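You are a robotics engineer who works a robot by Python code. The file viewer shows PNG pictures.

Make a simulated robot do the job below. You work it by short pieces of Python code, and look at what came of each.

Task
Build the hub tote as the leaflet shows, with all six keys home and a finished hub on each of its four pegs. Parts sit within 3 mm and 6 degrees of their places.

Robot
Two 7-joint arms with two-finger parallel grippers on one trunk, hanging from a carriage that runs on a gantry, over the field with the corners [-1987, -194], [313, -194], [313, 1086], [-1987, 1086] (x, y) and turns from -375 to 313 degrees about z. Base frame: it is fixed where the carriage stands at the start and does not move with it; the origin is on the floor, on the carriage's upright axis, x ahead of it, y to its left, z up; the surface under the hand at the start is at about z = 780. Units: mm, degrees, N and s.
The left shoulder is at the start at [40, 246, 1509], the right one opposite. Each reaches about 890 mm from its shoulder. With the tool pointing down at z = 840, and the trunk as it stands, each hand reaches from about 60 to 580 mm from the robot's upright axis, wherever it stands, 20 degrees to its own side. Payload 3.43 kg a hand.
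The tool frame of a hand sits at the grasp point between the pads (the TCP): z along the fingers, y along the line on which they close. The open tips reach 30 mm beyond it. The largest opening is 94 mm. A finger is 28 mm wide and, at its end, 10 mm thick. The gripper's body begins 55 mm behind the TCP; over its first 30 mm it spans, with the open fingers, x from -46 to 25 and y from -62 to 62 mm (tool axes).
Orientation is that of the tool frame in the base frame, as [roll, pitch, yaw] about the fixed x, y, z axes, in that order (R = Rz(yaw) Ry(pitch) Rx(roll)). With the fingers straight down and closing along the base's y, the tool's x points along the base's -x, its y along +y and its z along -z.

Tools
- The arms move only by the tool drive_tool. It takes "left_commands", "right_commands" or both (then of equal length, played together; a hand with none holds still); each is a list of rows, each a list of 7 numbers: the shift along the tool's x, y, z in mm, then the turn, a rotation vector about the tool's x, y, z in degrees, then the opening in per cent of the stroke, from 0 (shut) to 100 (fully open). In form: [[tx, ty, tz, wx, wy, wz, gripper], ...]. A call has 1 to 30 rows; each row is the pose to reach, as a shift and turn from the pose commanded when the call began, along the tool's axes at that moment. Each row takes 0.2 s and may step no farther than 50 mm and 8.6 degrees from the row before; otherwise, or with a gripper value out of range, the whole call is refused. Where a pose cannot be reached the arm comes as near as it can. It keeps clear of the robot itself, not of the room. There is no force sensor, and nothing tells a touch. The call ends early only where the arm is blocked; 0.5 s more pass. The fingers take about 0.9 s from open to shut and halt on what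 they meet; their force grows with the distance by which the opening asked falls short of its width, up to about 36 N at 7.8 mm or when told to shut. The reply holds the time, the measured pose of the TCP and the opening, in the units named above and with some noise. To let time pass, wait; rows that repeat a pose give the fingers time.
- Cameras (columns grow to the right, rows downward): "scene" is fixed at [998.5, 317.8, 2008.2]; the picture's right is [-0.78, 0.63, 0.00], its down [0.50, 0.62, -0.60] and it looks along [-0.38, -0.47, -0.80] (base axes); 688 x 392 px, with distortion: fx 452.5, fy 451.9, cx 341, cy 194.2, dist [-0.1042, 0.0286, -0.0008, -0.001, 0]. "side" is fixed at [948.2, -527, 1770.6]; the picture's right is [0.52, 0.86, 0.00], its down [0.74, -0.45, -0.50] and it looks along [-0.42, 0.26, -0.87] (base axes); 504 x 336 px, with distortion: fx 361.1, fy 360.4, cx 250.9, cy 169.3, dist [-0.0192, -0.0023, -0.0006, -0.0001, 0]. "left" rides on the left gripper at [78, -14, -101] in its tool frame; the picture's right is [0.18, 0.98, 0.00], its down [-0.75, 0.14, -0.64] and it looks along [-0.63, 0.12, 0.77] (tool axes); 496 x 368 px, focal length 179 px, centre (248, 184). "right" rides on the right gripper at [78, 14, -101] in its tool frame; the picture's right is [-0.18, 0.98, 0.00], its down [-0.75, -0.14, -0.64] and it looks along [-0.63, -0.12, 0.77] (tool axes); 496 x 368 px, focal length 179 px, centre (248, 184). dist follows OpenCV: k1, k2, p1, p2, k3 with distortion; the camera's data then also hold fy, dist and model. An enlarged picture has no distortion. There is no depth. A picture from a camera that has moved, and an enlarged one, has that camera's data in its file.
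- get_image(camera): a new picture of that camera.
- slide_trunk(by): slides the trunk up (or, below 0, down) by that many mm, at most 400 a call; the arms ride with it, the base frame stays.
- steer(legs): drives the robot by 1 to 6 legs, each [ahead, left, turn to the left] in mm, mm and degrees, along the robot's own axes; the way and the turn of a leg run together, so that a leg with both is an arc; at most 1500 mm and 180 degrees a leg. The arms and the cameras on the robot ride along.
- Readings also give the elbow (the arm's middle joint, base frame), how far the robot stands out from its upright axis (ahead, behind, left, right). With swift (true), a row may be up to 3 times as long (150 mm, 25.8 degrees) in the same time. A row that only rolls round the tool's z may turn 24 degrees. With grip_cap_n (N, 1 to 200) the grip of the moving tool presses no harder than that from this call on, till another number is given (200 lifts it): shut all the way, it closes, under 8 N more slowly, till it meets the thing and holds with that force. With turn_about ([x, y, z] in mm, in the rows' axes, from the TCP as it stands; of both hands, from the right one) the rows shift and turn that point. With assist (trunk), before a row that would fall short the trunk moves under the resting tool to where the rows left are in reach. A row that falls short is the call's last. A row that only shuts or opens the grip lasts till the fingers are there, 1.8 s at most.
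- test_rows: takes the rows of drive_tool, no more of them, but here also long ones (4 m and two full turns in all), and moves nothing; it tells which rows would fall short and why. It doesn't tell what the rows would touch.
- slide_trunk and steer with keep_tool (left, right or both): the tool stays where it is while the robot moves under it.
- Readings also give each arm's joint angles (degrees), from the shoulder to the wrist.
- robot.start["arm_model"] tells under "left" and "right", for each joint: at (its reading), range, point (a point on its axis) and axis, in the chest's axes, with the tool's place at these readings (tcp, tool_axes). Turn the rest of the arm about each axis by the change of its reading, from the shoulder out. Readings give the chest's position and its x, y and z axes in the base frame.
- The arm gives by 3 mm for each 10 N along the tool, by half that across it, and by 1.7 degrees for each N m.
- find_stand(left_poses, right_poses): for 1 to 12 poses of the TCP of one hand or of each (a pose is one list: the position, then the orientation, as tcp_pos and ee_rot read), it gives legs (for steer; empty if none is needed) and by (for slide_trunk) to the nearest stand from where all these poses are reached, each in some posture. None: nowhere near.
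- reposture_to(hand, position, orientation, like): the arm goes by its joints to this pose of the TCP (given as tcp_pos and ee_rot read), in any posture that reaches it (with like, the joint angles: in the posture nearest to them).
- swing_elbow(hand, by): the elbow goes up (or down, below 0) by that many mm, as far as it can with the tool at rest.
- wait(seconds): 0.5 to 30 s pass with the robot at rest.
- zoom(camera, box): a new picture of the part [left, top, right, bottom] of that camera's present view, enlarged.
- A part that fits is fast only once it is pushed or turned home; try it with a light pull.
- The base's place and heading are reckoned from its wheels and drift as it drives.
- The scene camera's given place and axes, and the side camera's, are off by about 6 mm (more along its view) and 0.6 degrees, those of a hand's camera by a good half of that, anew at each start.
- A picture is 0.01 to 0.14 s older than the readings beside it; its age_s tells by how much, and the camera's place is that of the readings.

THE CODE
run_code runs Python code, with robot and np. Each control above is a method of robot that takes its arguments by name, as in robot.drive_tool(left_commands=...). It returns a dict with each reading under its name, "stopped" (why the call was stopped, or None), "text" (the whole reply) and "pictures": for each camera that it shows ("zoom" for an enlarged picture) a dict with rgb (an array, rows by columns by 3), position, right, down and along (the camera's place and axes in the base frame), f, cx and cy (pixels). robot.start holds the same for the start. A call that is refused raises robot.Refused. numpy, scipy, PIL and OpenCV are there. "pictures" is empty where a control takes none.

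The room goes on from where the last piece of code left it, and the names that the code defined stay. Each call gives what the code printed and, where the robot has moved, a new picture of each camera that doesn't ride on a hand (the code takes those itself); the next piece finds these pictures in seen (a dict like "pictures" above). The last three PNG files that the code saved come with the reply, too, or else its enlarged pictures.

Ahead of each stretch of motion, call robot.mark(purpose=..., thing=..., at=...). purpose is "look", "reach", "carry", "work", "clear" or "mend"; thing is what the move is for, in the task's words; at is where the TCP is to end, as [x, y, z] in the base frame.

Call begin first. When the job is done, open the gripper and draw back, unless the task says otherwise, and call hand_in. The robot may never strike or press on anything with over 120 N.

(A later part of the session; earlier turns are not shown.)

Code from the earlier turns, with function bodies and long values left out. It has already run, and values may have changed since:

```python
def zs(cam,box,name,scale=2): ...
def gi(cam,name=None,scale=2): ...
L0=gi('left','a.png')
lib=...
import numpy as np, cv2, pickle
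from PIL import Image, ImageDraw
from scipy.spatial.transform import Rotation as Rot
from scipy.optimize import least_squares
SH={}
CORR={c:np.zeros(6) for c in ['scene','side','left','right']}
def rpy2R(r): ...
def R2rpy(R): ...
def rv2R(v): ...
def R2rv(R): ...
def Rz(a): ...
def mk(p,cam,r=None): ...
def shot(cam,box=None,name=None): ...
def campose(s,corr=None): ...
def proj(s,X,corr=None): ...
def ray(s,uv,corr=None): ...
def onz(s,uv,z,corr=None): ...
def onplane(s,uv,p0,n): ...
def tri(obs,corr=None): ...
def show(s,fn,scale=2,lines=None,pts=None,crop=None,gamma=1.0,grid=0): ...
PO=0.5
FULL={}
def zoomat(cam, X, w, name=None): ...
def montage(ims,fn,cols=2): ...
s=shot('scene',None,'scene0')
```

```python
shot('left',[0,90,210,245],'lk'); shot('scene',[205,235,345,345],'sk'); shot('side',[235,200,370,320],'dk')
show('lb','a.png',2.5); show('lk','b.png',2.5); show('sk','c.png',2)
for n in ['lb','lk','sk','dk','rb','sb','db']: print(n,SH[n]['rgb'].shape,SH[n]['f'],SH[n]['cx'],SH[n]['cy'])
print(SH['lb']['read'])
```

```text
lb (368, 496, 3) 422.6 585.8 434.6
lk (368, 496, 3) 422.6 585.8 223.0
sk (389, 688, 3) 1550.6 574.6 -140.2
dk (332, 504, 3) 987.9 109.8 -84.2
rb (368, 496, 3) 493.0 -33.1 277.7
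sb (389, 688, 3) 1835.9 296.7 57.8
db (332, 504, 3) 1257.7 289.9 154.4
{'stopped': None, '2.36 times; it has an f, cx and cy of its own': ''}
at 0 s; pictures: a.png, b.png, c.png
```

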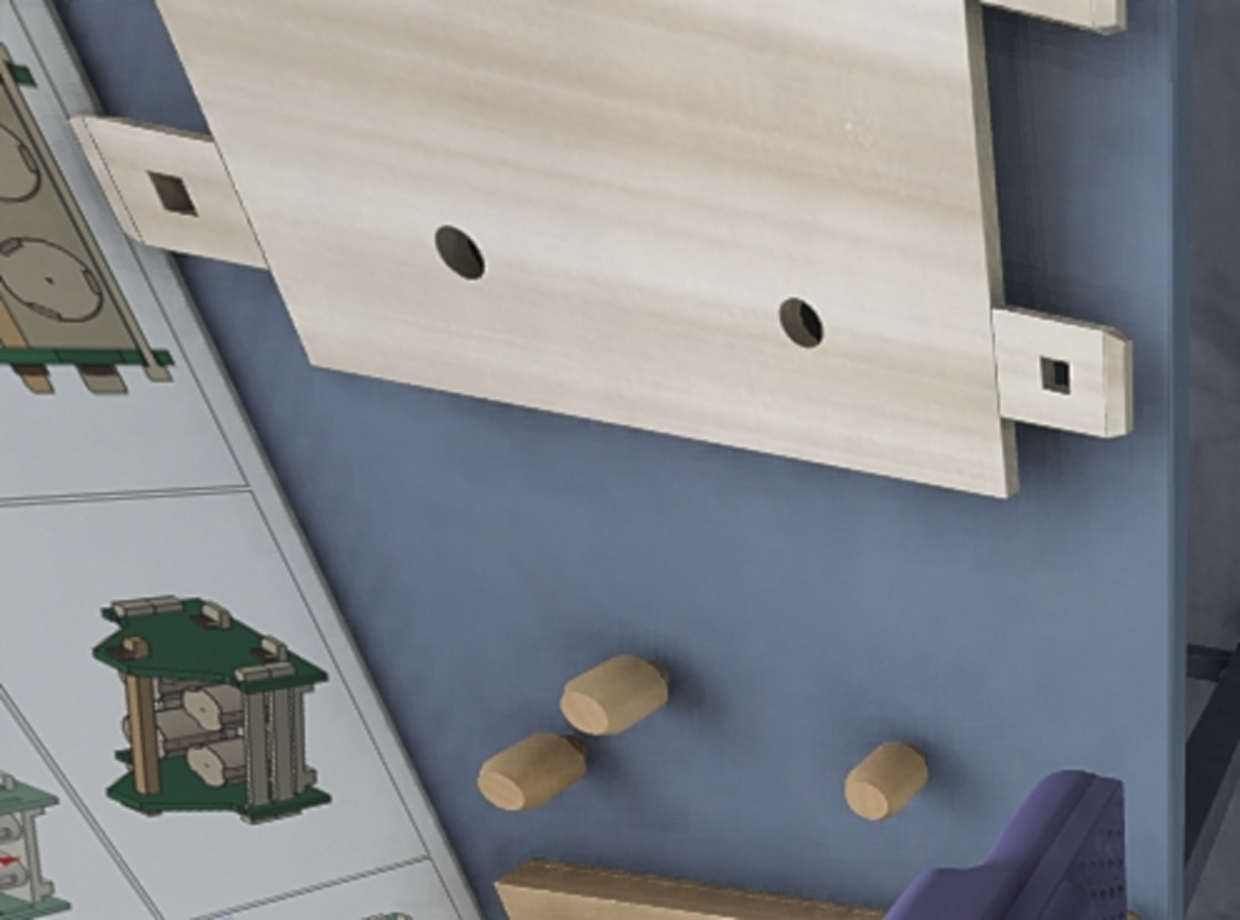

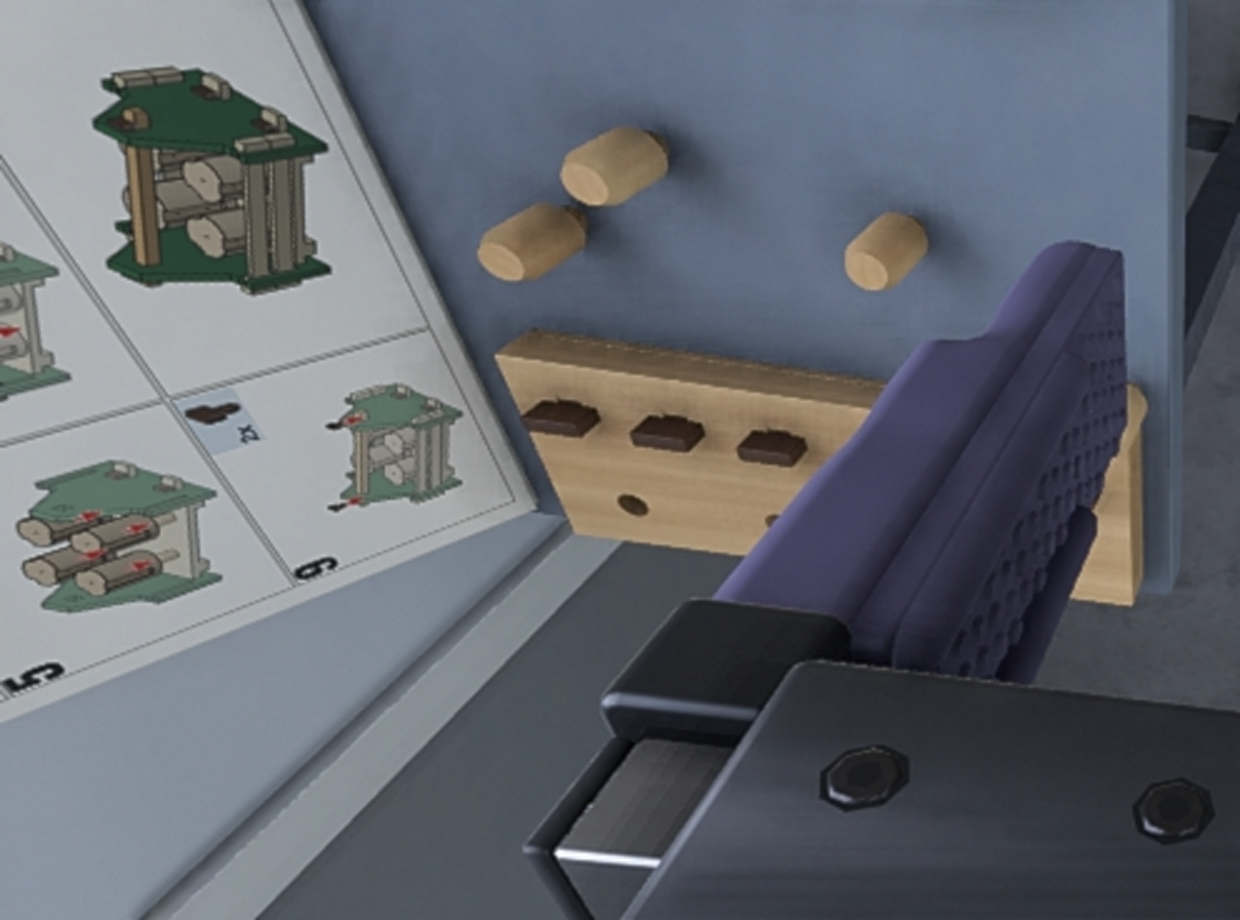

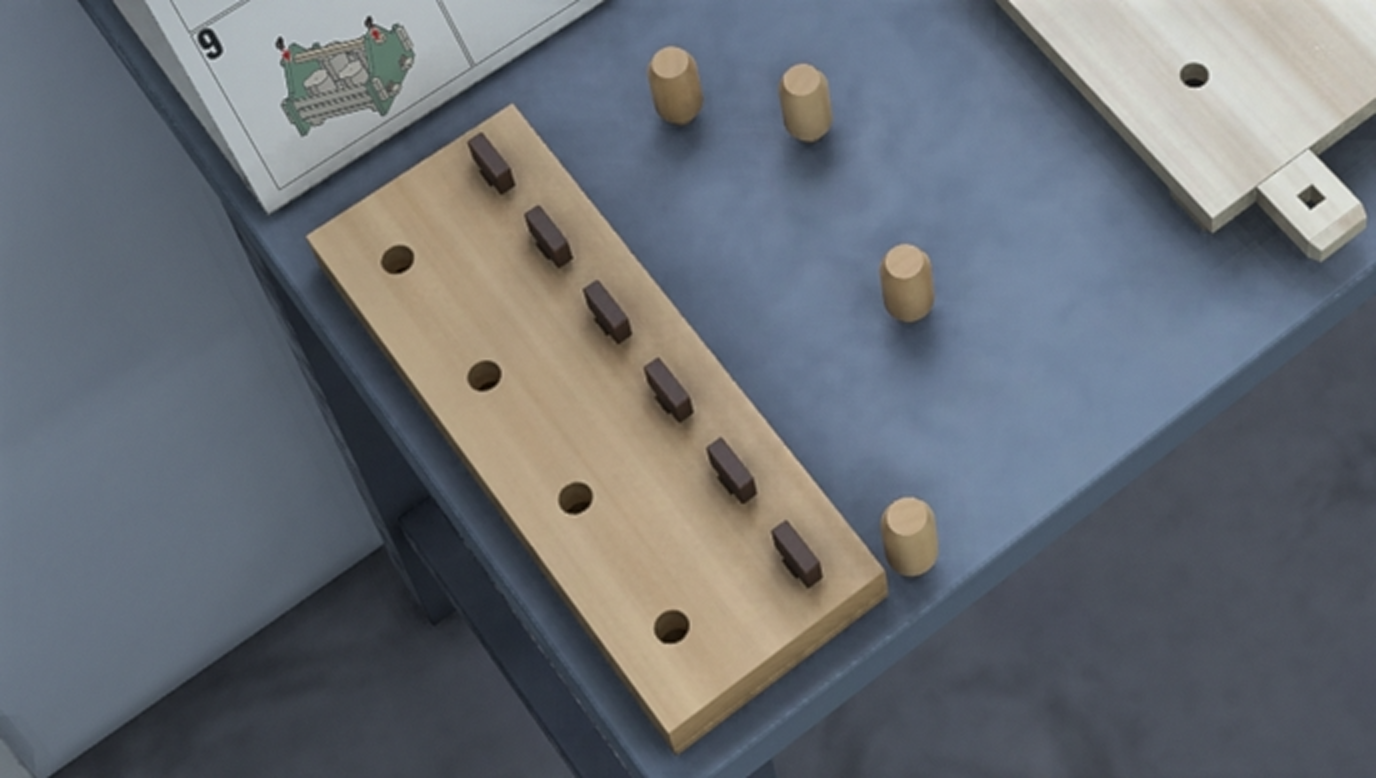

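```python
PO=0.0
shot('right',[90,0,290,190],'re'); shot('scene',[295,90,415,190],'se')
show('dk','a.png',2.5); show('re','b.png',2.5); show('se','c.png',2)
```

```text
at 0 s; pictures: a.png, b.png, c.png
```

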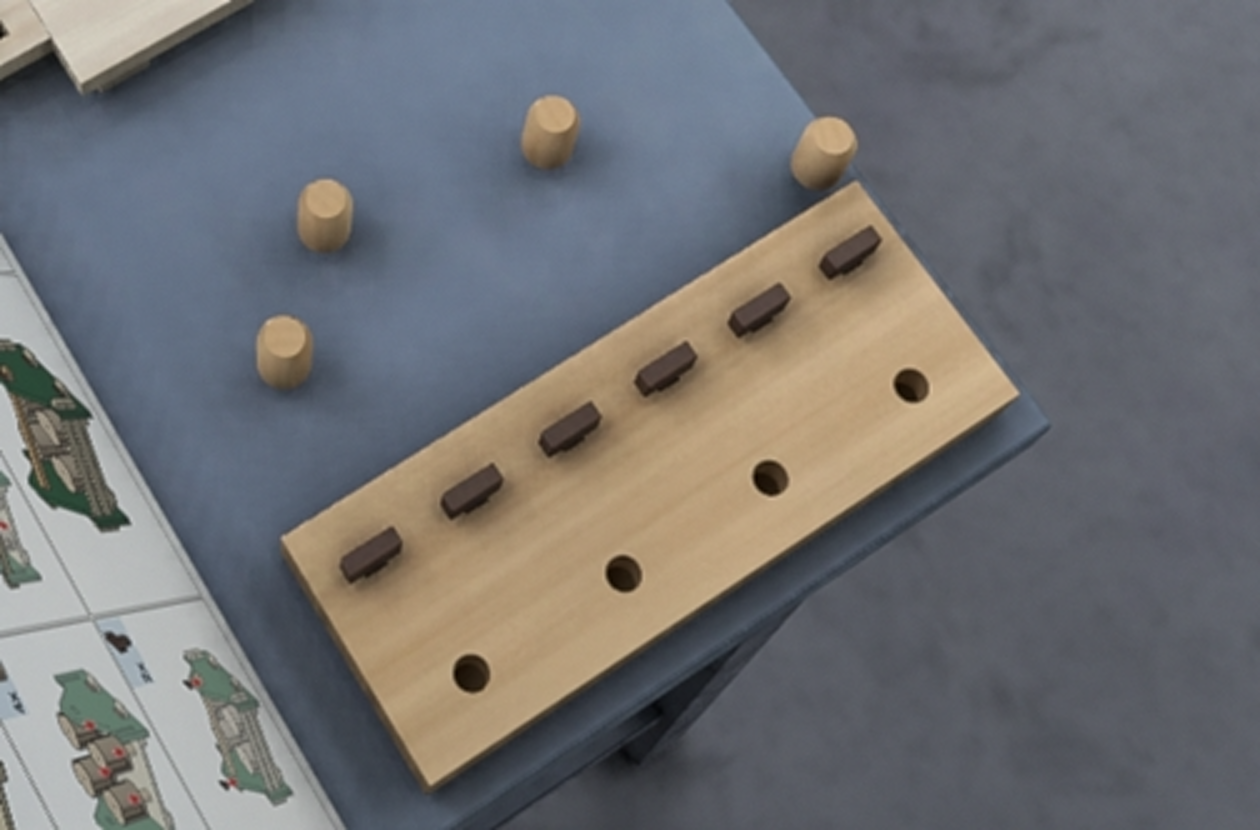

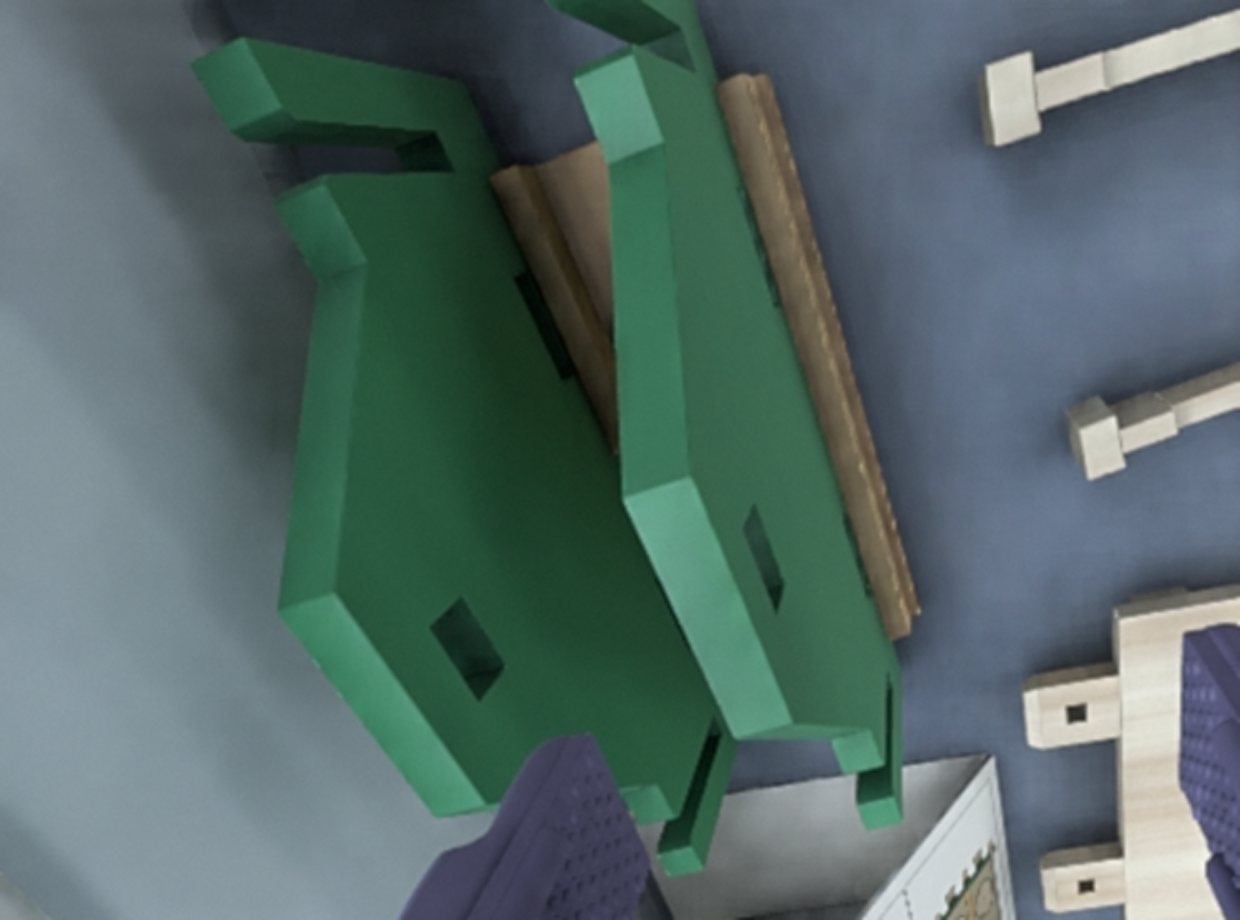

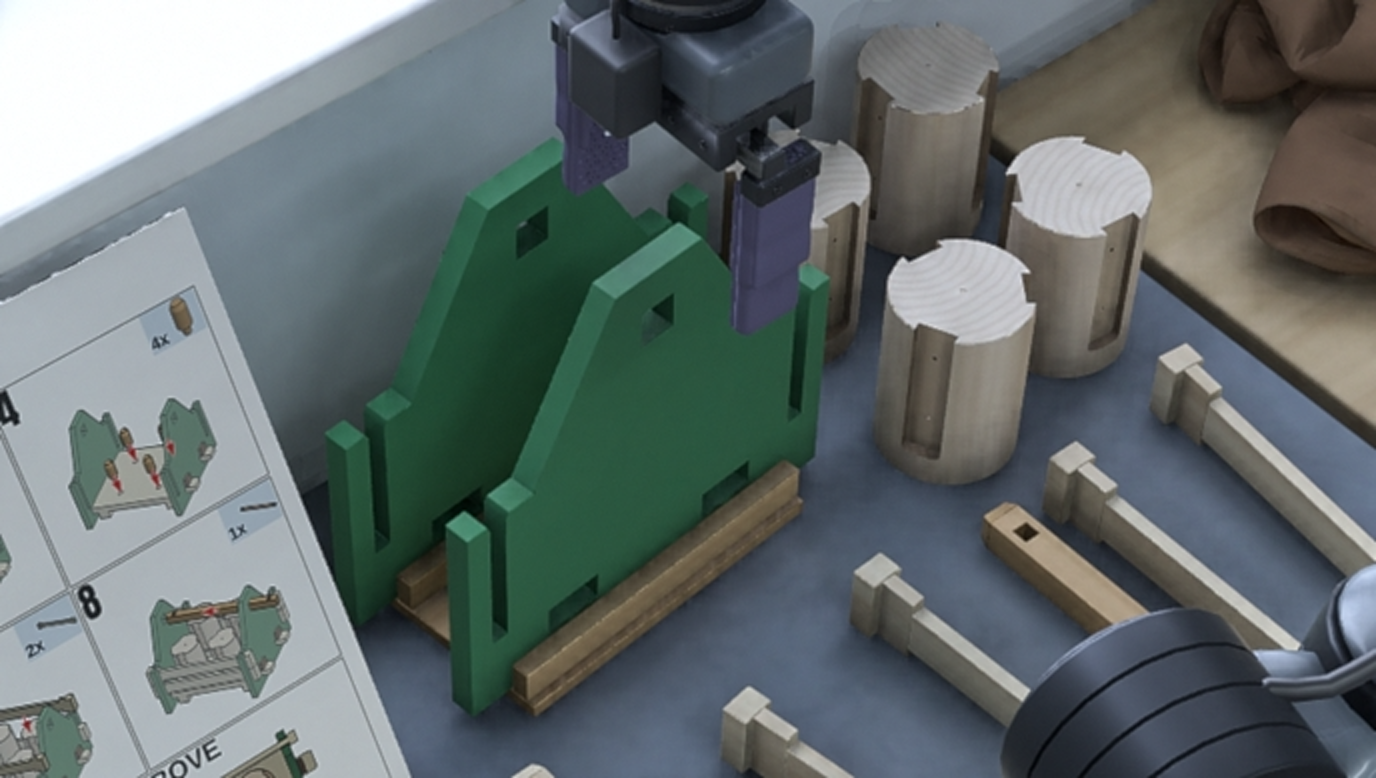

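```python
OBS=[]
def add(n,sc,**k):
    for a,b in k.items(): OBS.append((n,a,np.array(b,float)/sc))
add('sb',2,h1=(678,234),h2=(482,365),h3=(844.5,396),h4=(646.5,537),t1=(554,112),t2=(359,237),t3=(984,532),t4=(786,681),c1=(658,93),c2=(309,322),c4=(668,707))
add('db',2.5,h1=(432,365),h2=(574,582),h3=(675,240),h4=(822,448),t1=(232,468),t2=(369,693),t3=(858,146),t4=(1011,346),c1=(231,358),c2=(479,762),c3=(758,93),c4=(1029,456))
add('rb',2.5,h3=(784,340),t1=(167,442),t2=(182,687),t3=(1079,292),t4=(957,577),c1=(228,307),c2=(239,760),c3=(1061,162),c4=(860,676))
add('lb',2.5,h2=(460,252),h4=(801,322),t2=(173,194),t4=(1055,375),c2=(312,365),c4=(1006,498),p1=(501,788),p2=(585,713),p3=(867,796))
add('sk',2,p1=(673,63),p2=(802,81),p3=(905,261),p4=(908,516),k1=(513,103),k2=(307,237),k3=(677,738),k4=(885,571),o1=(397,259),o2=(484,375),o3=(575,498),o4=(671,627))
add('dk',2.5,p1=(286,338),p2=(326,200),p3=(554,116),p4=(832,137),k1=(281,539),k2=(428,788),k3=(1019,393),k4=(857,181),o1=(471,674),o2=(623,573),o3=(770,478),o4=(911,386))
add('lk',2.5,k1=(496,355),k2=(575,534),k3=(1133,604),o1=(633,505))
add('re',2.5,g1=(692,477),g2=(623,500),g3=(793,724),g4=(732,738),g5=(334,592),g6=(279,609),g8=(437,816))
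add('se',2,g1=(700,238),g2=(679,222),g3=(613,298),g4=(593,282),g6=(555,137),g8=(467,194))
def BA(extra=None,verbose=True):
    names=sorted({o[1] for o in OBS}); X0=[]
    use=[]
    for n in names:
        ob=[(o[0],o[2]) for o in OBS if o[1]==n]
        if len({SH[o[0]]['cam']+str(SH[o[0]]['pos']) for o in ob})>1: use.append(n); X0.append(tri(ob)[0])
    cams=list(CORR); idx={n:i for i,n in enumerate(use)}
    ob=[o for o in OBS if o[1] in idx]
    def res(x):
        corr={c:x[6*i:6*i+6] for i,c in enumerate(cams)}; P=x[24:].reshape(-1,3); r=[]
        for n,a,uv in ob: r+=list((proj(SH[n],P[idx[a]],corr)-uv)/0.5)
        for c in cams:
            sg=np.array([4,4,7,.4,.4,.4]) if c in('scene','side') else np.array([2,2,3,.25,.25,.25])
            r+=list(corr[c]/sg)
        for grp in (['h1','h2','h3','h4','c1','c2','c3','c4'],['k1','k2','k3','k4','o1','o2','o3','o4'],['p1','p2','p3','p4']):
            z=np.array([P[idx[a]][2] for a in grp]); r+=list((z-z.mean())/0.2)
        if extra: r+=extra(corr,{n:P[i] for n,i in idx.items()})
        return np.array(r)
    x=np.r_[np.concatenate([CORR[c] for c in cams]),np.ravel(X0)]
    o=least_squares(res,x,loss='soft_l1',f_scale=2)
    for i,c in enumerate(cams): CORR[c]=o.x[6*i:6*i+6].copy()
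    P={n:o.x[24:].reshape(-1,3)[i] for n,i in idx.items()}
    if verbose:
        print(CORR); print('rms px',np.sqrt(np.mean((o.fun[:2*len(ob)]*.5)**2)))
        for n in P: print(n,P[n])
    return P
P=BA()
```

```text
{'scene': array([ 1.39, -2.95, -0.23,  0.6 ,  0.34,  0.04]), 'side': array([-0.06, -2.97, -5.21, -0.18,  0.36,  0.  ]), 'left': array([ 0.55, -0.25, -0.7 ,  0.18, -0.15,  0.26]), 'right': array([-0.18,  0.39,  6.  ,  0.14,  0.27, -0.08])}
rms px 0.3172807033128146
c1 [ 383.07 -382.4   810.4 ]
c2 [ 563.2  -382.03  810.42]
c3 [ 382.67 -162.51  810.42]
c4 [ 562.49 -161.95  810.41]
g1 [ 263.26 -490.48  984.96]
g2 [ 264.5  -503.84  985.62]
g3 [ 315.14 -485.46  985.27]
g4 [ 315.78 -499.16  985.34]
g6 [ 271.61 -578.69  985.49]
g8 [ 323.51 -574.12  985.11]
h1 [ 422.68 -322.59  810.41]
h2 [ 522.71 -322.41  810.44]
h3 [ 422.38 -222.32  810.45]
h4 [ 522.47 -222.19  810.4 ]
k1 [ 765.63 -406.57  802.86]
k2 [ 870.6  -406.9   802.83]
k3 [ 869.1  -124.27  802.76]
k4 [ 765.33 -126.01  802.89]
o1 [ 845.57 -371.94  802.91]
o2 [ 845.14 -301.74  802.93]
o3 [ 845.35 -231.4   802.92]
o4 [ 845.33 -161.15  802.91]
p1 [ 703.41 -367.6   823.2 ]
p2 [ 664.06 -323.79  823.23]
p3 [ 681.3  -223.74  823.13]
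p4 [ 748.48 -131.31  823.21]
t1 [ 422.97 -401.93  810.66]
t2 [ 523.12 -401.64  810.71]
t3 [ 422.18 -143.27  810.67]
t4 [ 522.25 -142.69  810.52]
at 0 s; pictures: none, as the robot has not moved
```

```python
# front end wall: its +y face
g1,g3=P['g1'],P['g3']
d=(P['g3']-P['g1'])+(P['g4']-P['g2'])+(P['g8']-P['g6']); d[2]=0; d/=np.linalg.norm(d); n=np.array([-d[1],d[0],0]); print('yaw',np.degrees(np.arctan2(d[1],d[0])))
c=(g1+g3)/2
for nm,uv in dict(a=(613,298),b=(700,238),sh1=(532,492),sh2=(508,511),pr1=(488,528),pr2=(468,543),bot=(473,713),slotb1=(494,640),slotb2=(510,630),m1=(550,612),m2=(598,575),m3=(703,493),m4=(749,461),hh1=(644,313),hh2=(674,292),hh3=(673,324),hh4=(644,345),r1=(829,277),r2=(814,455),s3=(788,421),s4=(801,412)).items():
    X=onplane(SH['se'],np.array(uv)/2,c,n); print(nm,round((X-c)@d,1),round(X[2],1))
for nm,uv in dict(leaf_r=(437,136),leaf_l=(0,415),edge1=(835,778),edge2=(1160,510)).items(): print(nm,onz(SH['sb'],np.array(uv)/2,780))
for nm,uv in dict(leaf_l=(270,213)).items(): print(nm,onz(SH['sk'],np.array(uv)/2,780))
for nm,uv in dict(e1=(797,0),e2=(1260,590)).items(): print(nm,onz(SH['db'],np.array(uv)/2.5,780))
for nm,uv in dict(corner=(1050,425)).items(): print(nm,onz(SH['dk'],np.array(uv)/2.5,780))
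for nm,uv in dict(r1=(533,716),r2=(803,510),r3=(393,603)).items(): print(nm,onz(SH['se'],np.array(uv)/2,780))
print(tri([('scene0',(290.5,116.5)),('side0',(114,179))]))
print(tri([('scene0',(166.5,181)),('side0',(187,336))]))
for nm,uv in dict(H1=(963,290),H2=(1079,185),H3=(927,65)).items(): print(nm,[onz(SH['se'],np.array(uv)/2,z) for z in (870,880)])
shot('side',[60,60,170,170],'dh'); show('dh','a.png',2.5)
zoomat('scene',[400,-490,850],115,'se2'); show('se2','b.png',2)
zoomat('scene',[100,-500,850],115,'sh'); show('sh','c.png',2)
```

```text
yaw 5.259221328634702
a 26.7 986.1
b -25.3 985.8
sh1 74.4 903.3
sh2 88.8 902.2
pr1 100.6 900.6
pr2 112.4 900.2
bot 112.6 785.3
slotb1 98.7 824.9
slotb2 88.8 823.6
m1 63.9 815.7
m2 33.4 816.7
m3 -34.9 819.6
m4 -65.7 818.2
hh1 7.8 964.4
hh2 -10.4 964.4
hh3 -10.5 945.3
hh4 7.2 945.0
r1 -112.7 904.4
r2 -112.7 787.4
s3 -91.6 826.1
s4 -100.5 825.7
leaf_r [ 454.25 -441.22  780.  ]
leaf_l [ 673.82 -440.81  780.  ]
edge1 [ 522.61 -112.32  780.  ]
edge2 [ 347.47 -118.88  780.  ]
leaf_l [ 874.7  -440.79  780.  ]
e1 [ 335.13 -114.8   780.  ]
e2 [ 636.64 -110.95  780.  ]
corner [ 884.41 -113.96  780.  ]
r1 [ 378.72 -462.54  780.  ]
r2 [ 199.9  -479.75  780.  ]
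r3 [ 386.94 -556.33  780.  ]
(array([ 451.92, -591.14, 1039.4 ]), [0.19, 0.19])
(array([ 856.44, -593.42, 1048.15]), [16.93, 16.93])
H1 [array([ 108.72, -477.97,  870.  ]), array([ 116.51, -471.  ,  880.  ])]
H2 [array([  16.74, -495.24,  870.  ]), array([  25.33, -488.12,  880.  ])]
H3 [array([  14.53, -604.53,  870.  ]), array([  23.14, -596.44,  880.  ])]
at 0 s; pictures: a.png, b.png, c.png
```

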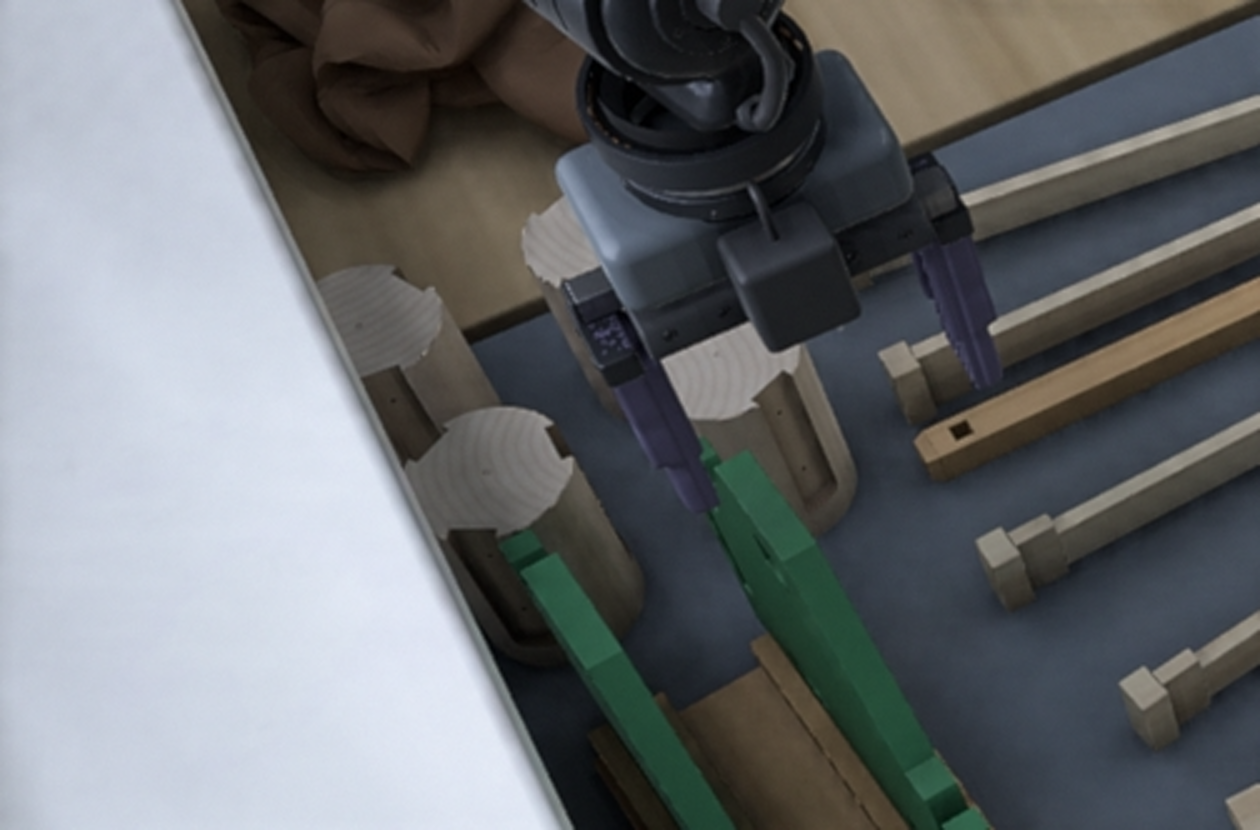

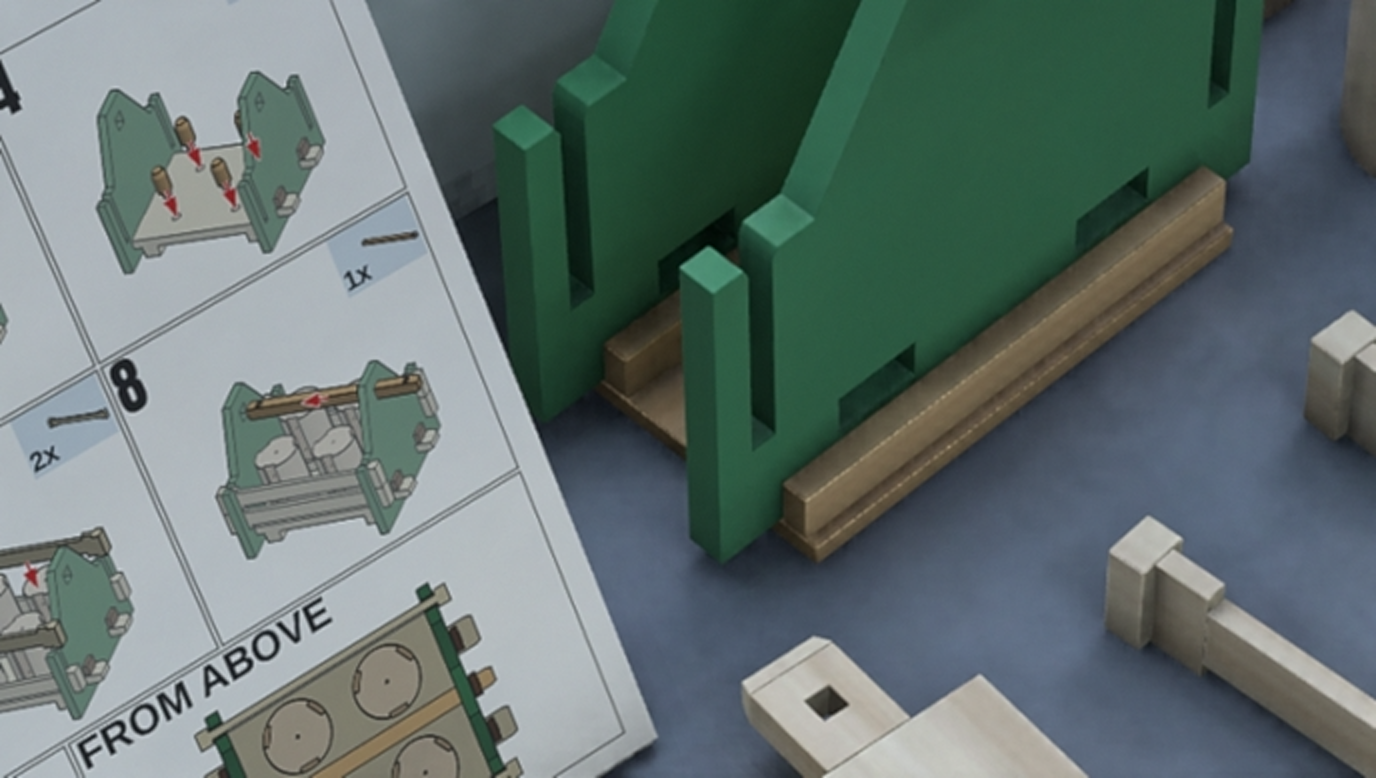

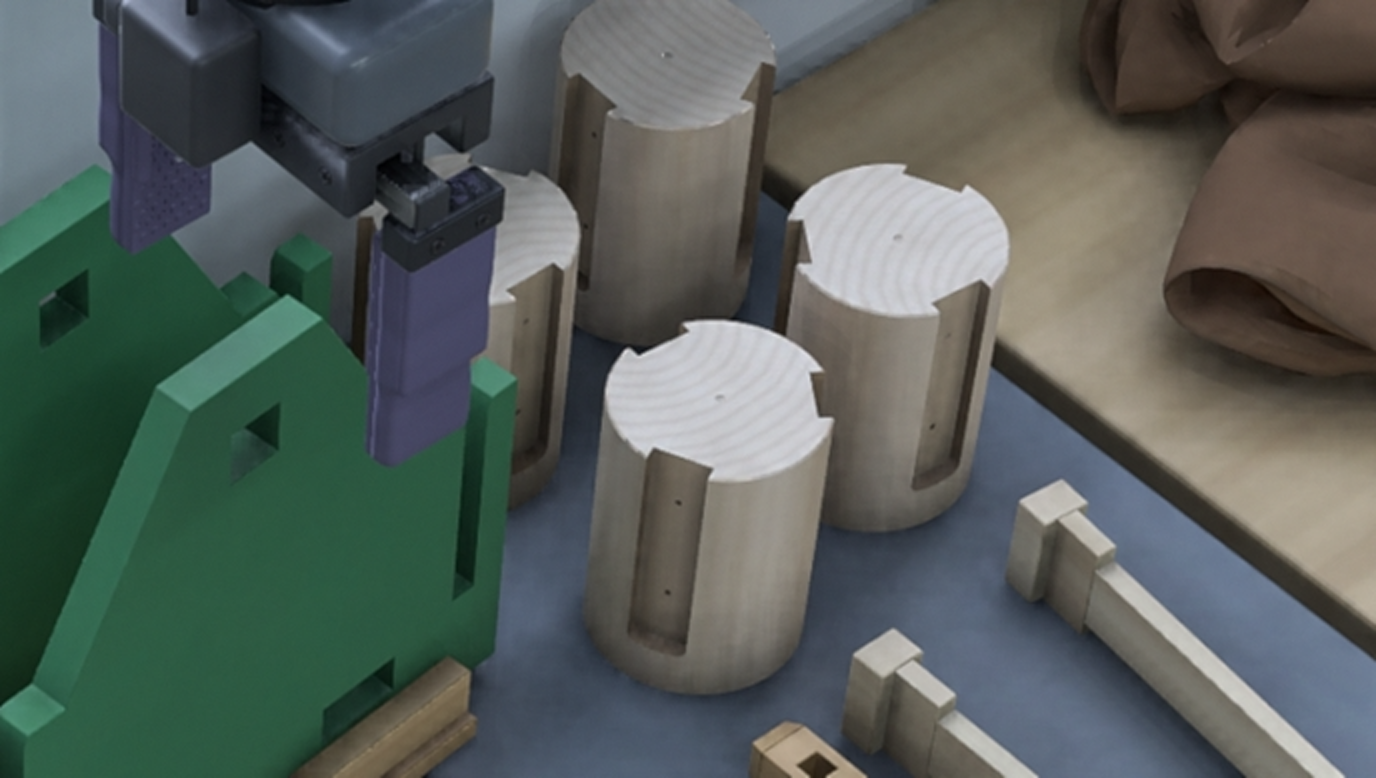

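```python
shot('scene',[150,110,260,190],'ss'); shot('side',[120,250,230,336],'ds'); shot('right',[0,0,200,330],'rs')
show('ss','a.png',2); show('ds','b.png',2.5); show('rs','c.png',2.5)
```

```text
at 0 s; pictures: a.png, b.png, c.png
```

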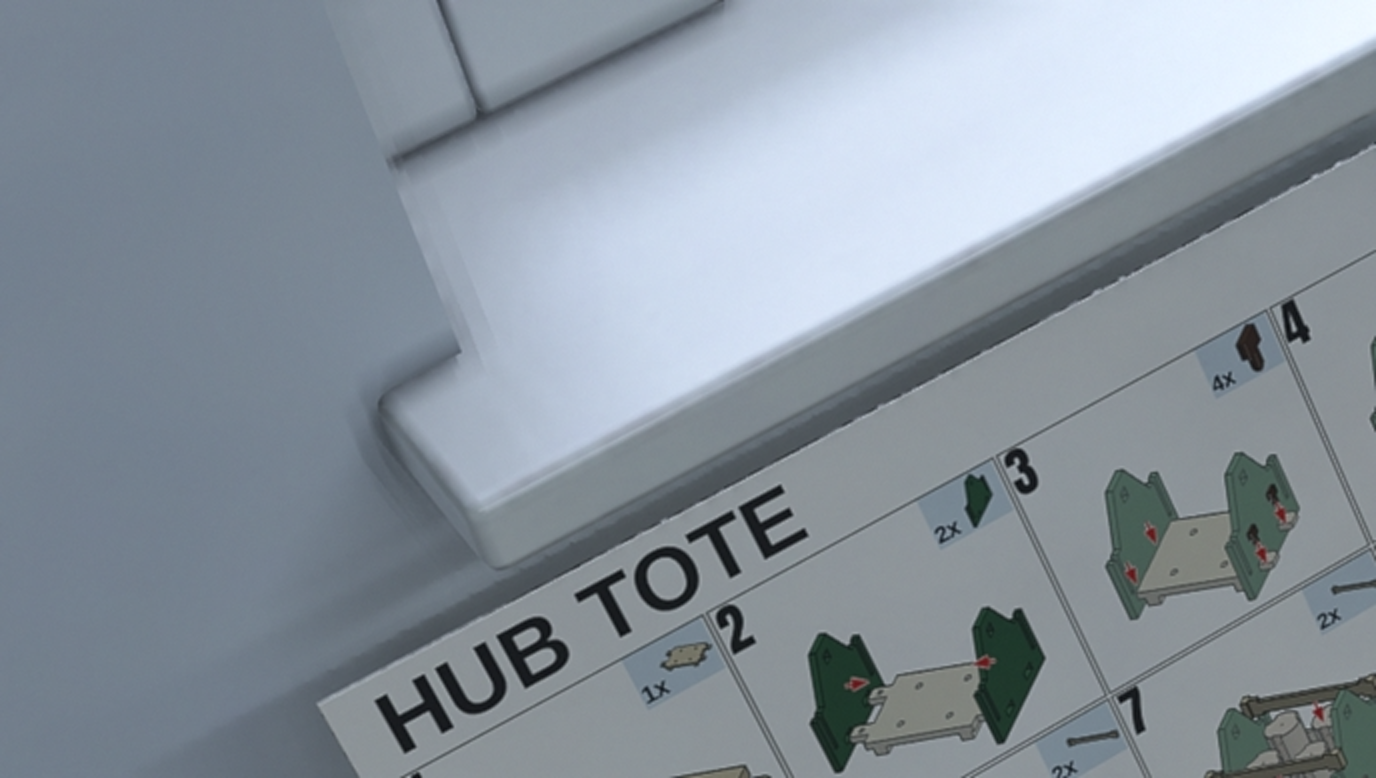

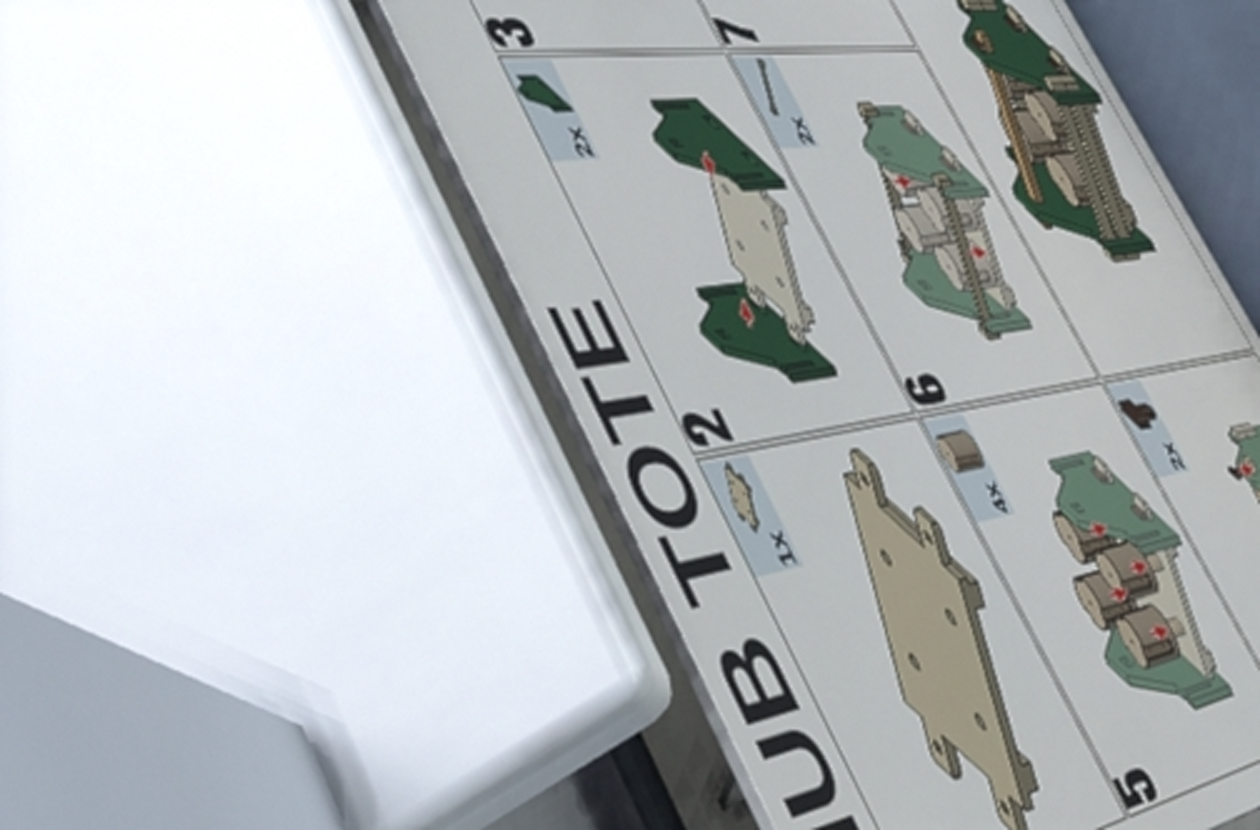

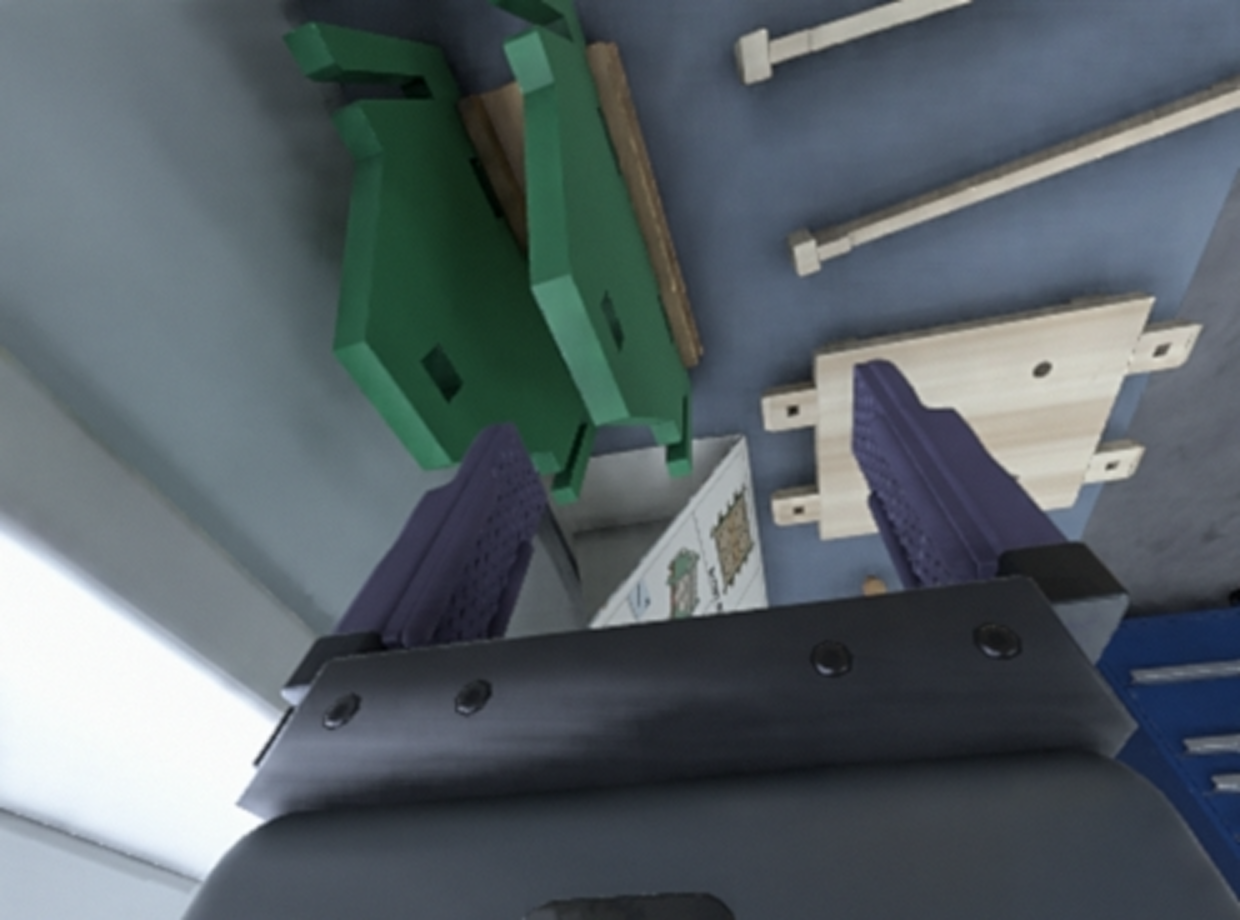

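```python
def T2(*a): return tri([(n,np.array(uv)/sc) for n,sc,uv in a])
print('sill top corner',T2(('ss',2,(478,508)),('ds',2.5,(645,672))))
print('sill bottom corner',T2(('ss',2,(497,570)),('ds',2.5,(672,705))))
print('wall',T2(('ss',2,(460,352)),('ds',2.5,(305,727))))
print('H3',T2(('sh',2,(667,55)),('dh',2.5,(360,327))))
print('H1',T2(('sh',2,(720,398)),('dh',2.5,(722,356))))
for z in (880,): 
    print('H1',onz(SH['sh'],(360,199),z),'H2',onz(SH['sh'],(449,118.5),z),'H3',onz(SH['sh'],(333.5,27.5),z),'H4',onz(SH['dh'],(487/2.5,471/2.5),z), onz(SH['dh'],(360/2.5,327/2.5),z))
print([onz(SH['sh'],np.array(u)/2,880) for u in [(606,398),(833,410),(790,222),(1009,245)]])
shot('side',[135,55,275,170],'dr'); show('dr','a.png',2.5)
shot('scene',[350,125,465,220],'sr'); show('sr','b.png',2)
shot('right',[240,0,496,110],'rr'); show('rr','c.png',2.5)
```

```text
sill top corner (array([ 810.7 , -595.81, 1078.12]), [0.45, 0.45])
sill bottom corner (array([ 812.94, -596.55, 1051.19]), [0.15, 0.15])
wall (array([ 786.42, -654.23, 1079.1 ]), [0.32, 0.32])
H3 (array([  15.74, -603.4 ,  870.49]), [0.73, 0.73])
H1 (array([ 111.39, -476.56,  871.6 ]), [0.96, 0.96])
H1 [ 116.72 -471.29  880.  ] H2 [  25.06 -488.48  880.  ] H3 [  22.99 -596.25  880.  ] H4 [ 127.44 -582.05  880.  ] [  26.55 -602.45  880.  ]
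[array([ 143.52, -493.  ,  880.  ]), array([  93.73, -446.03,  880.  ]), array([  46.44, -514.56,  880.  ]), array([   0.81, -464.19,  880.  ])]
at 0 s; pictures: a.png, b.png, c.png
```

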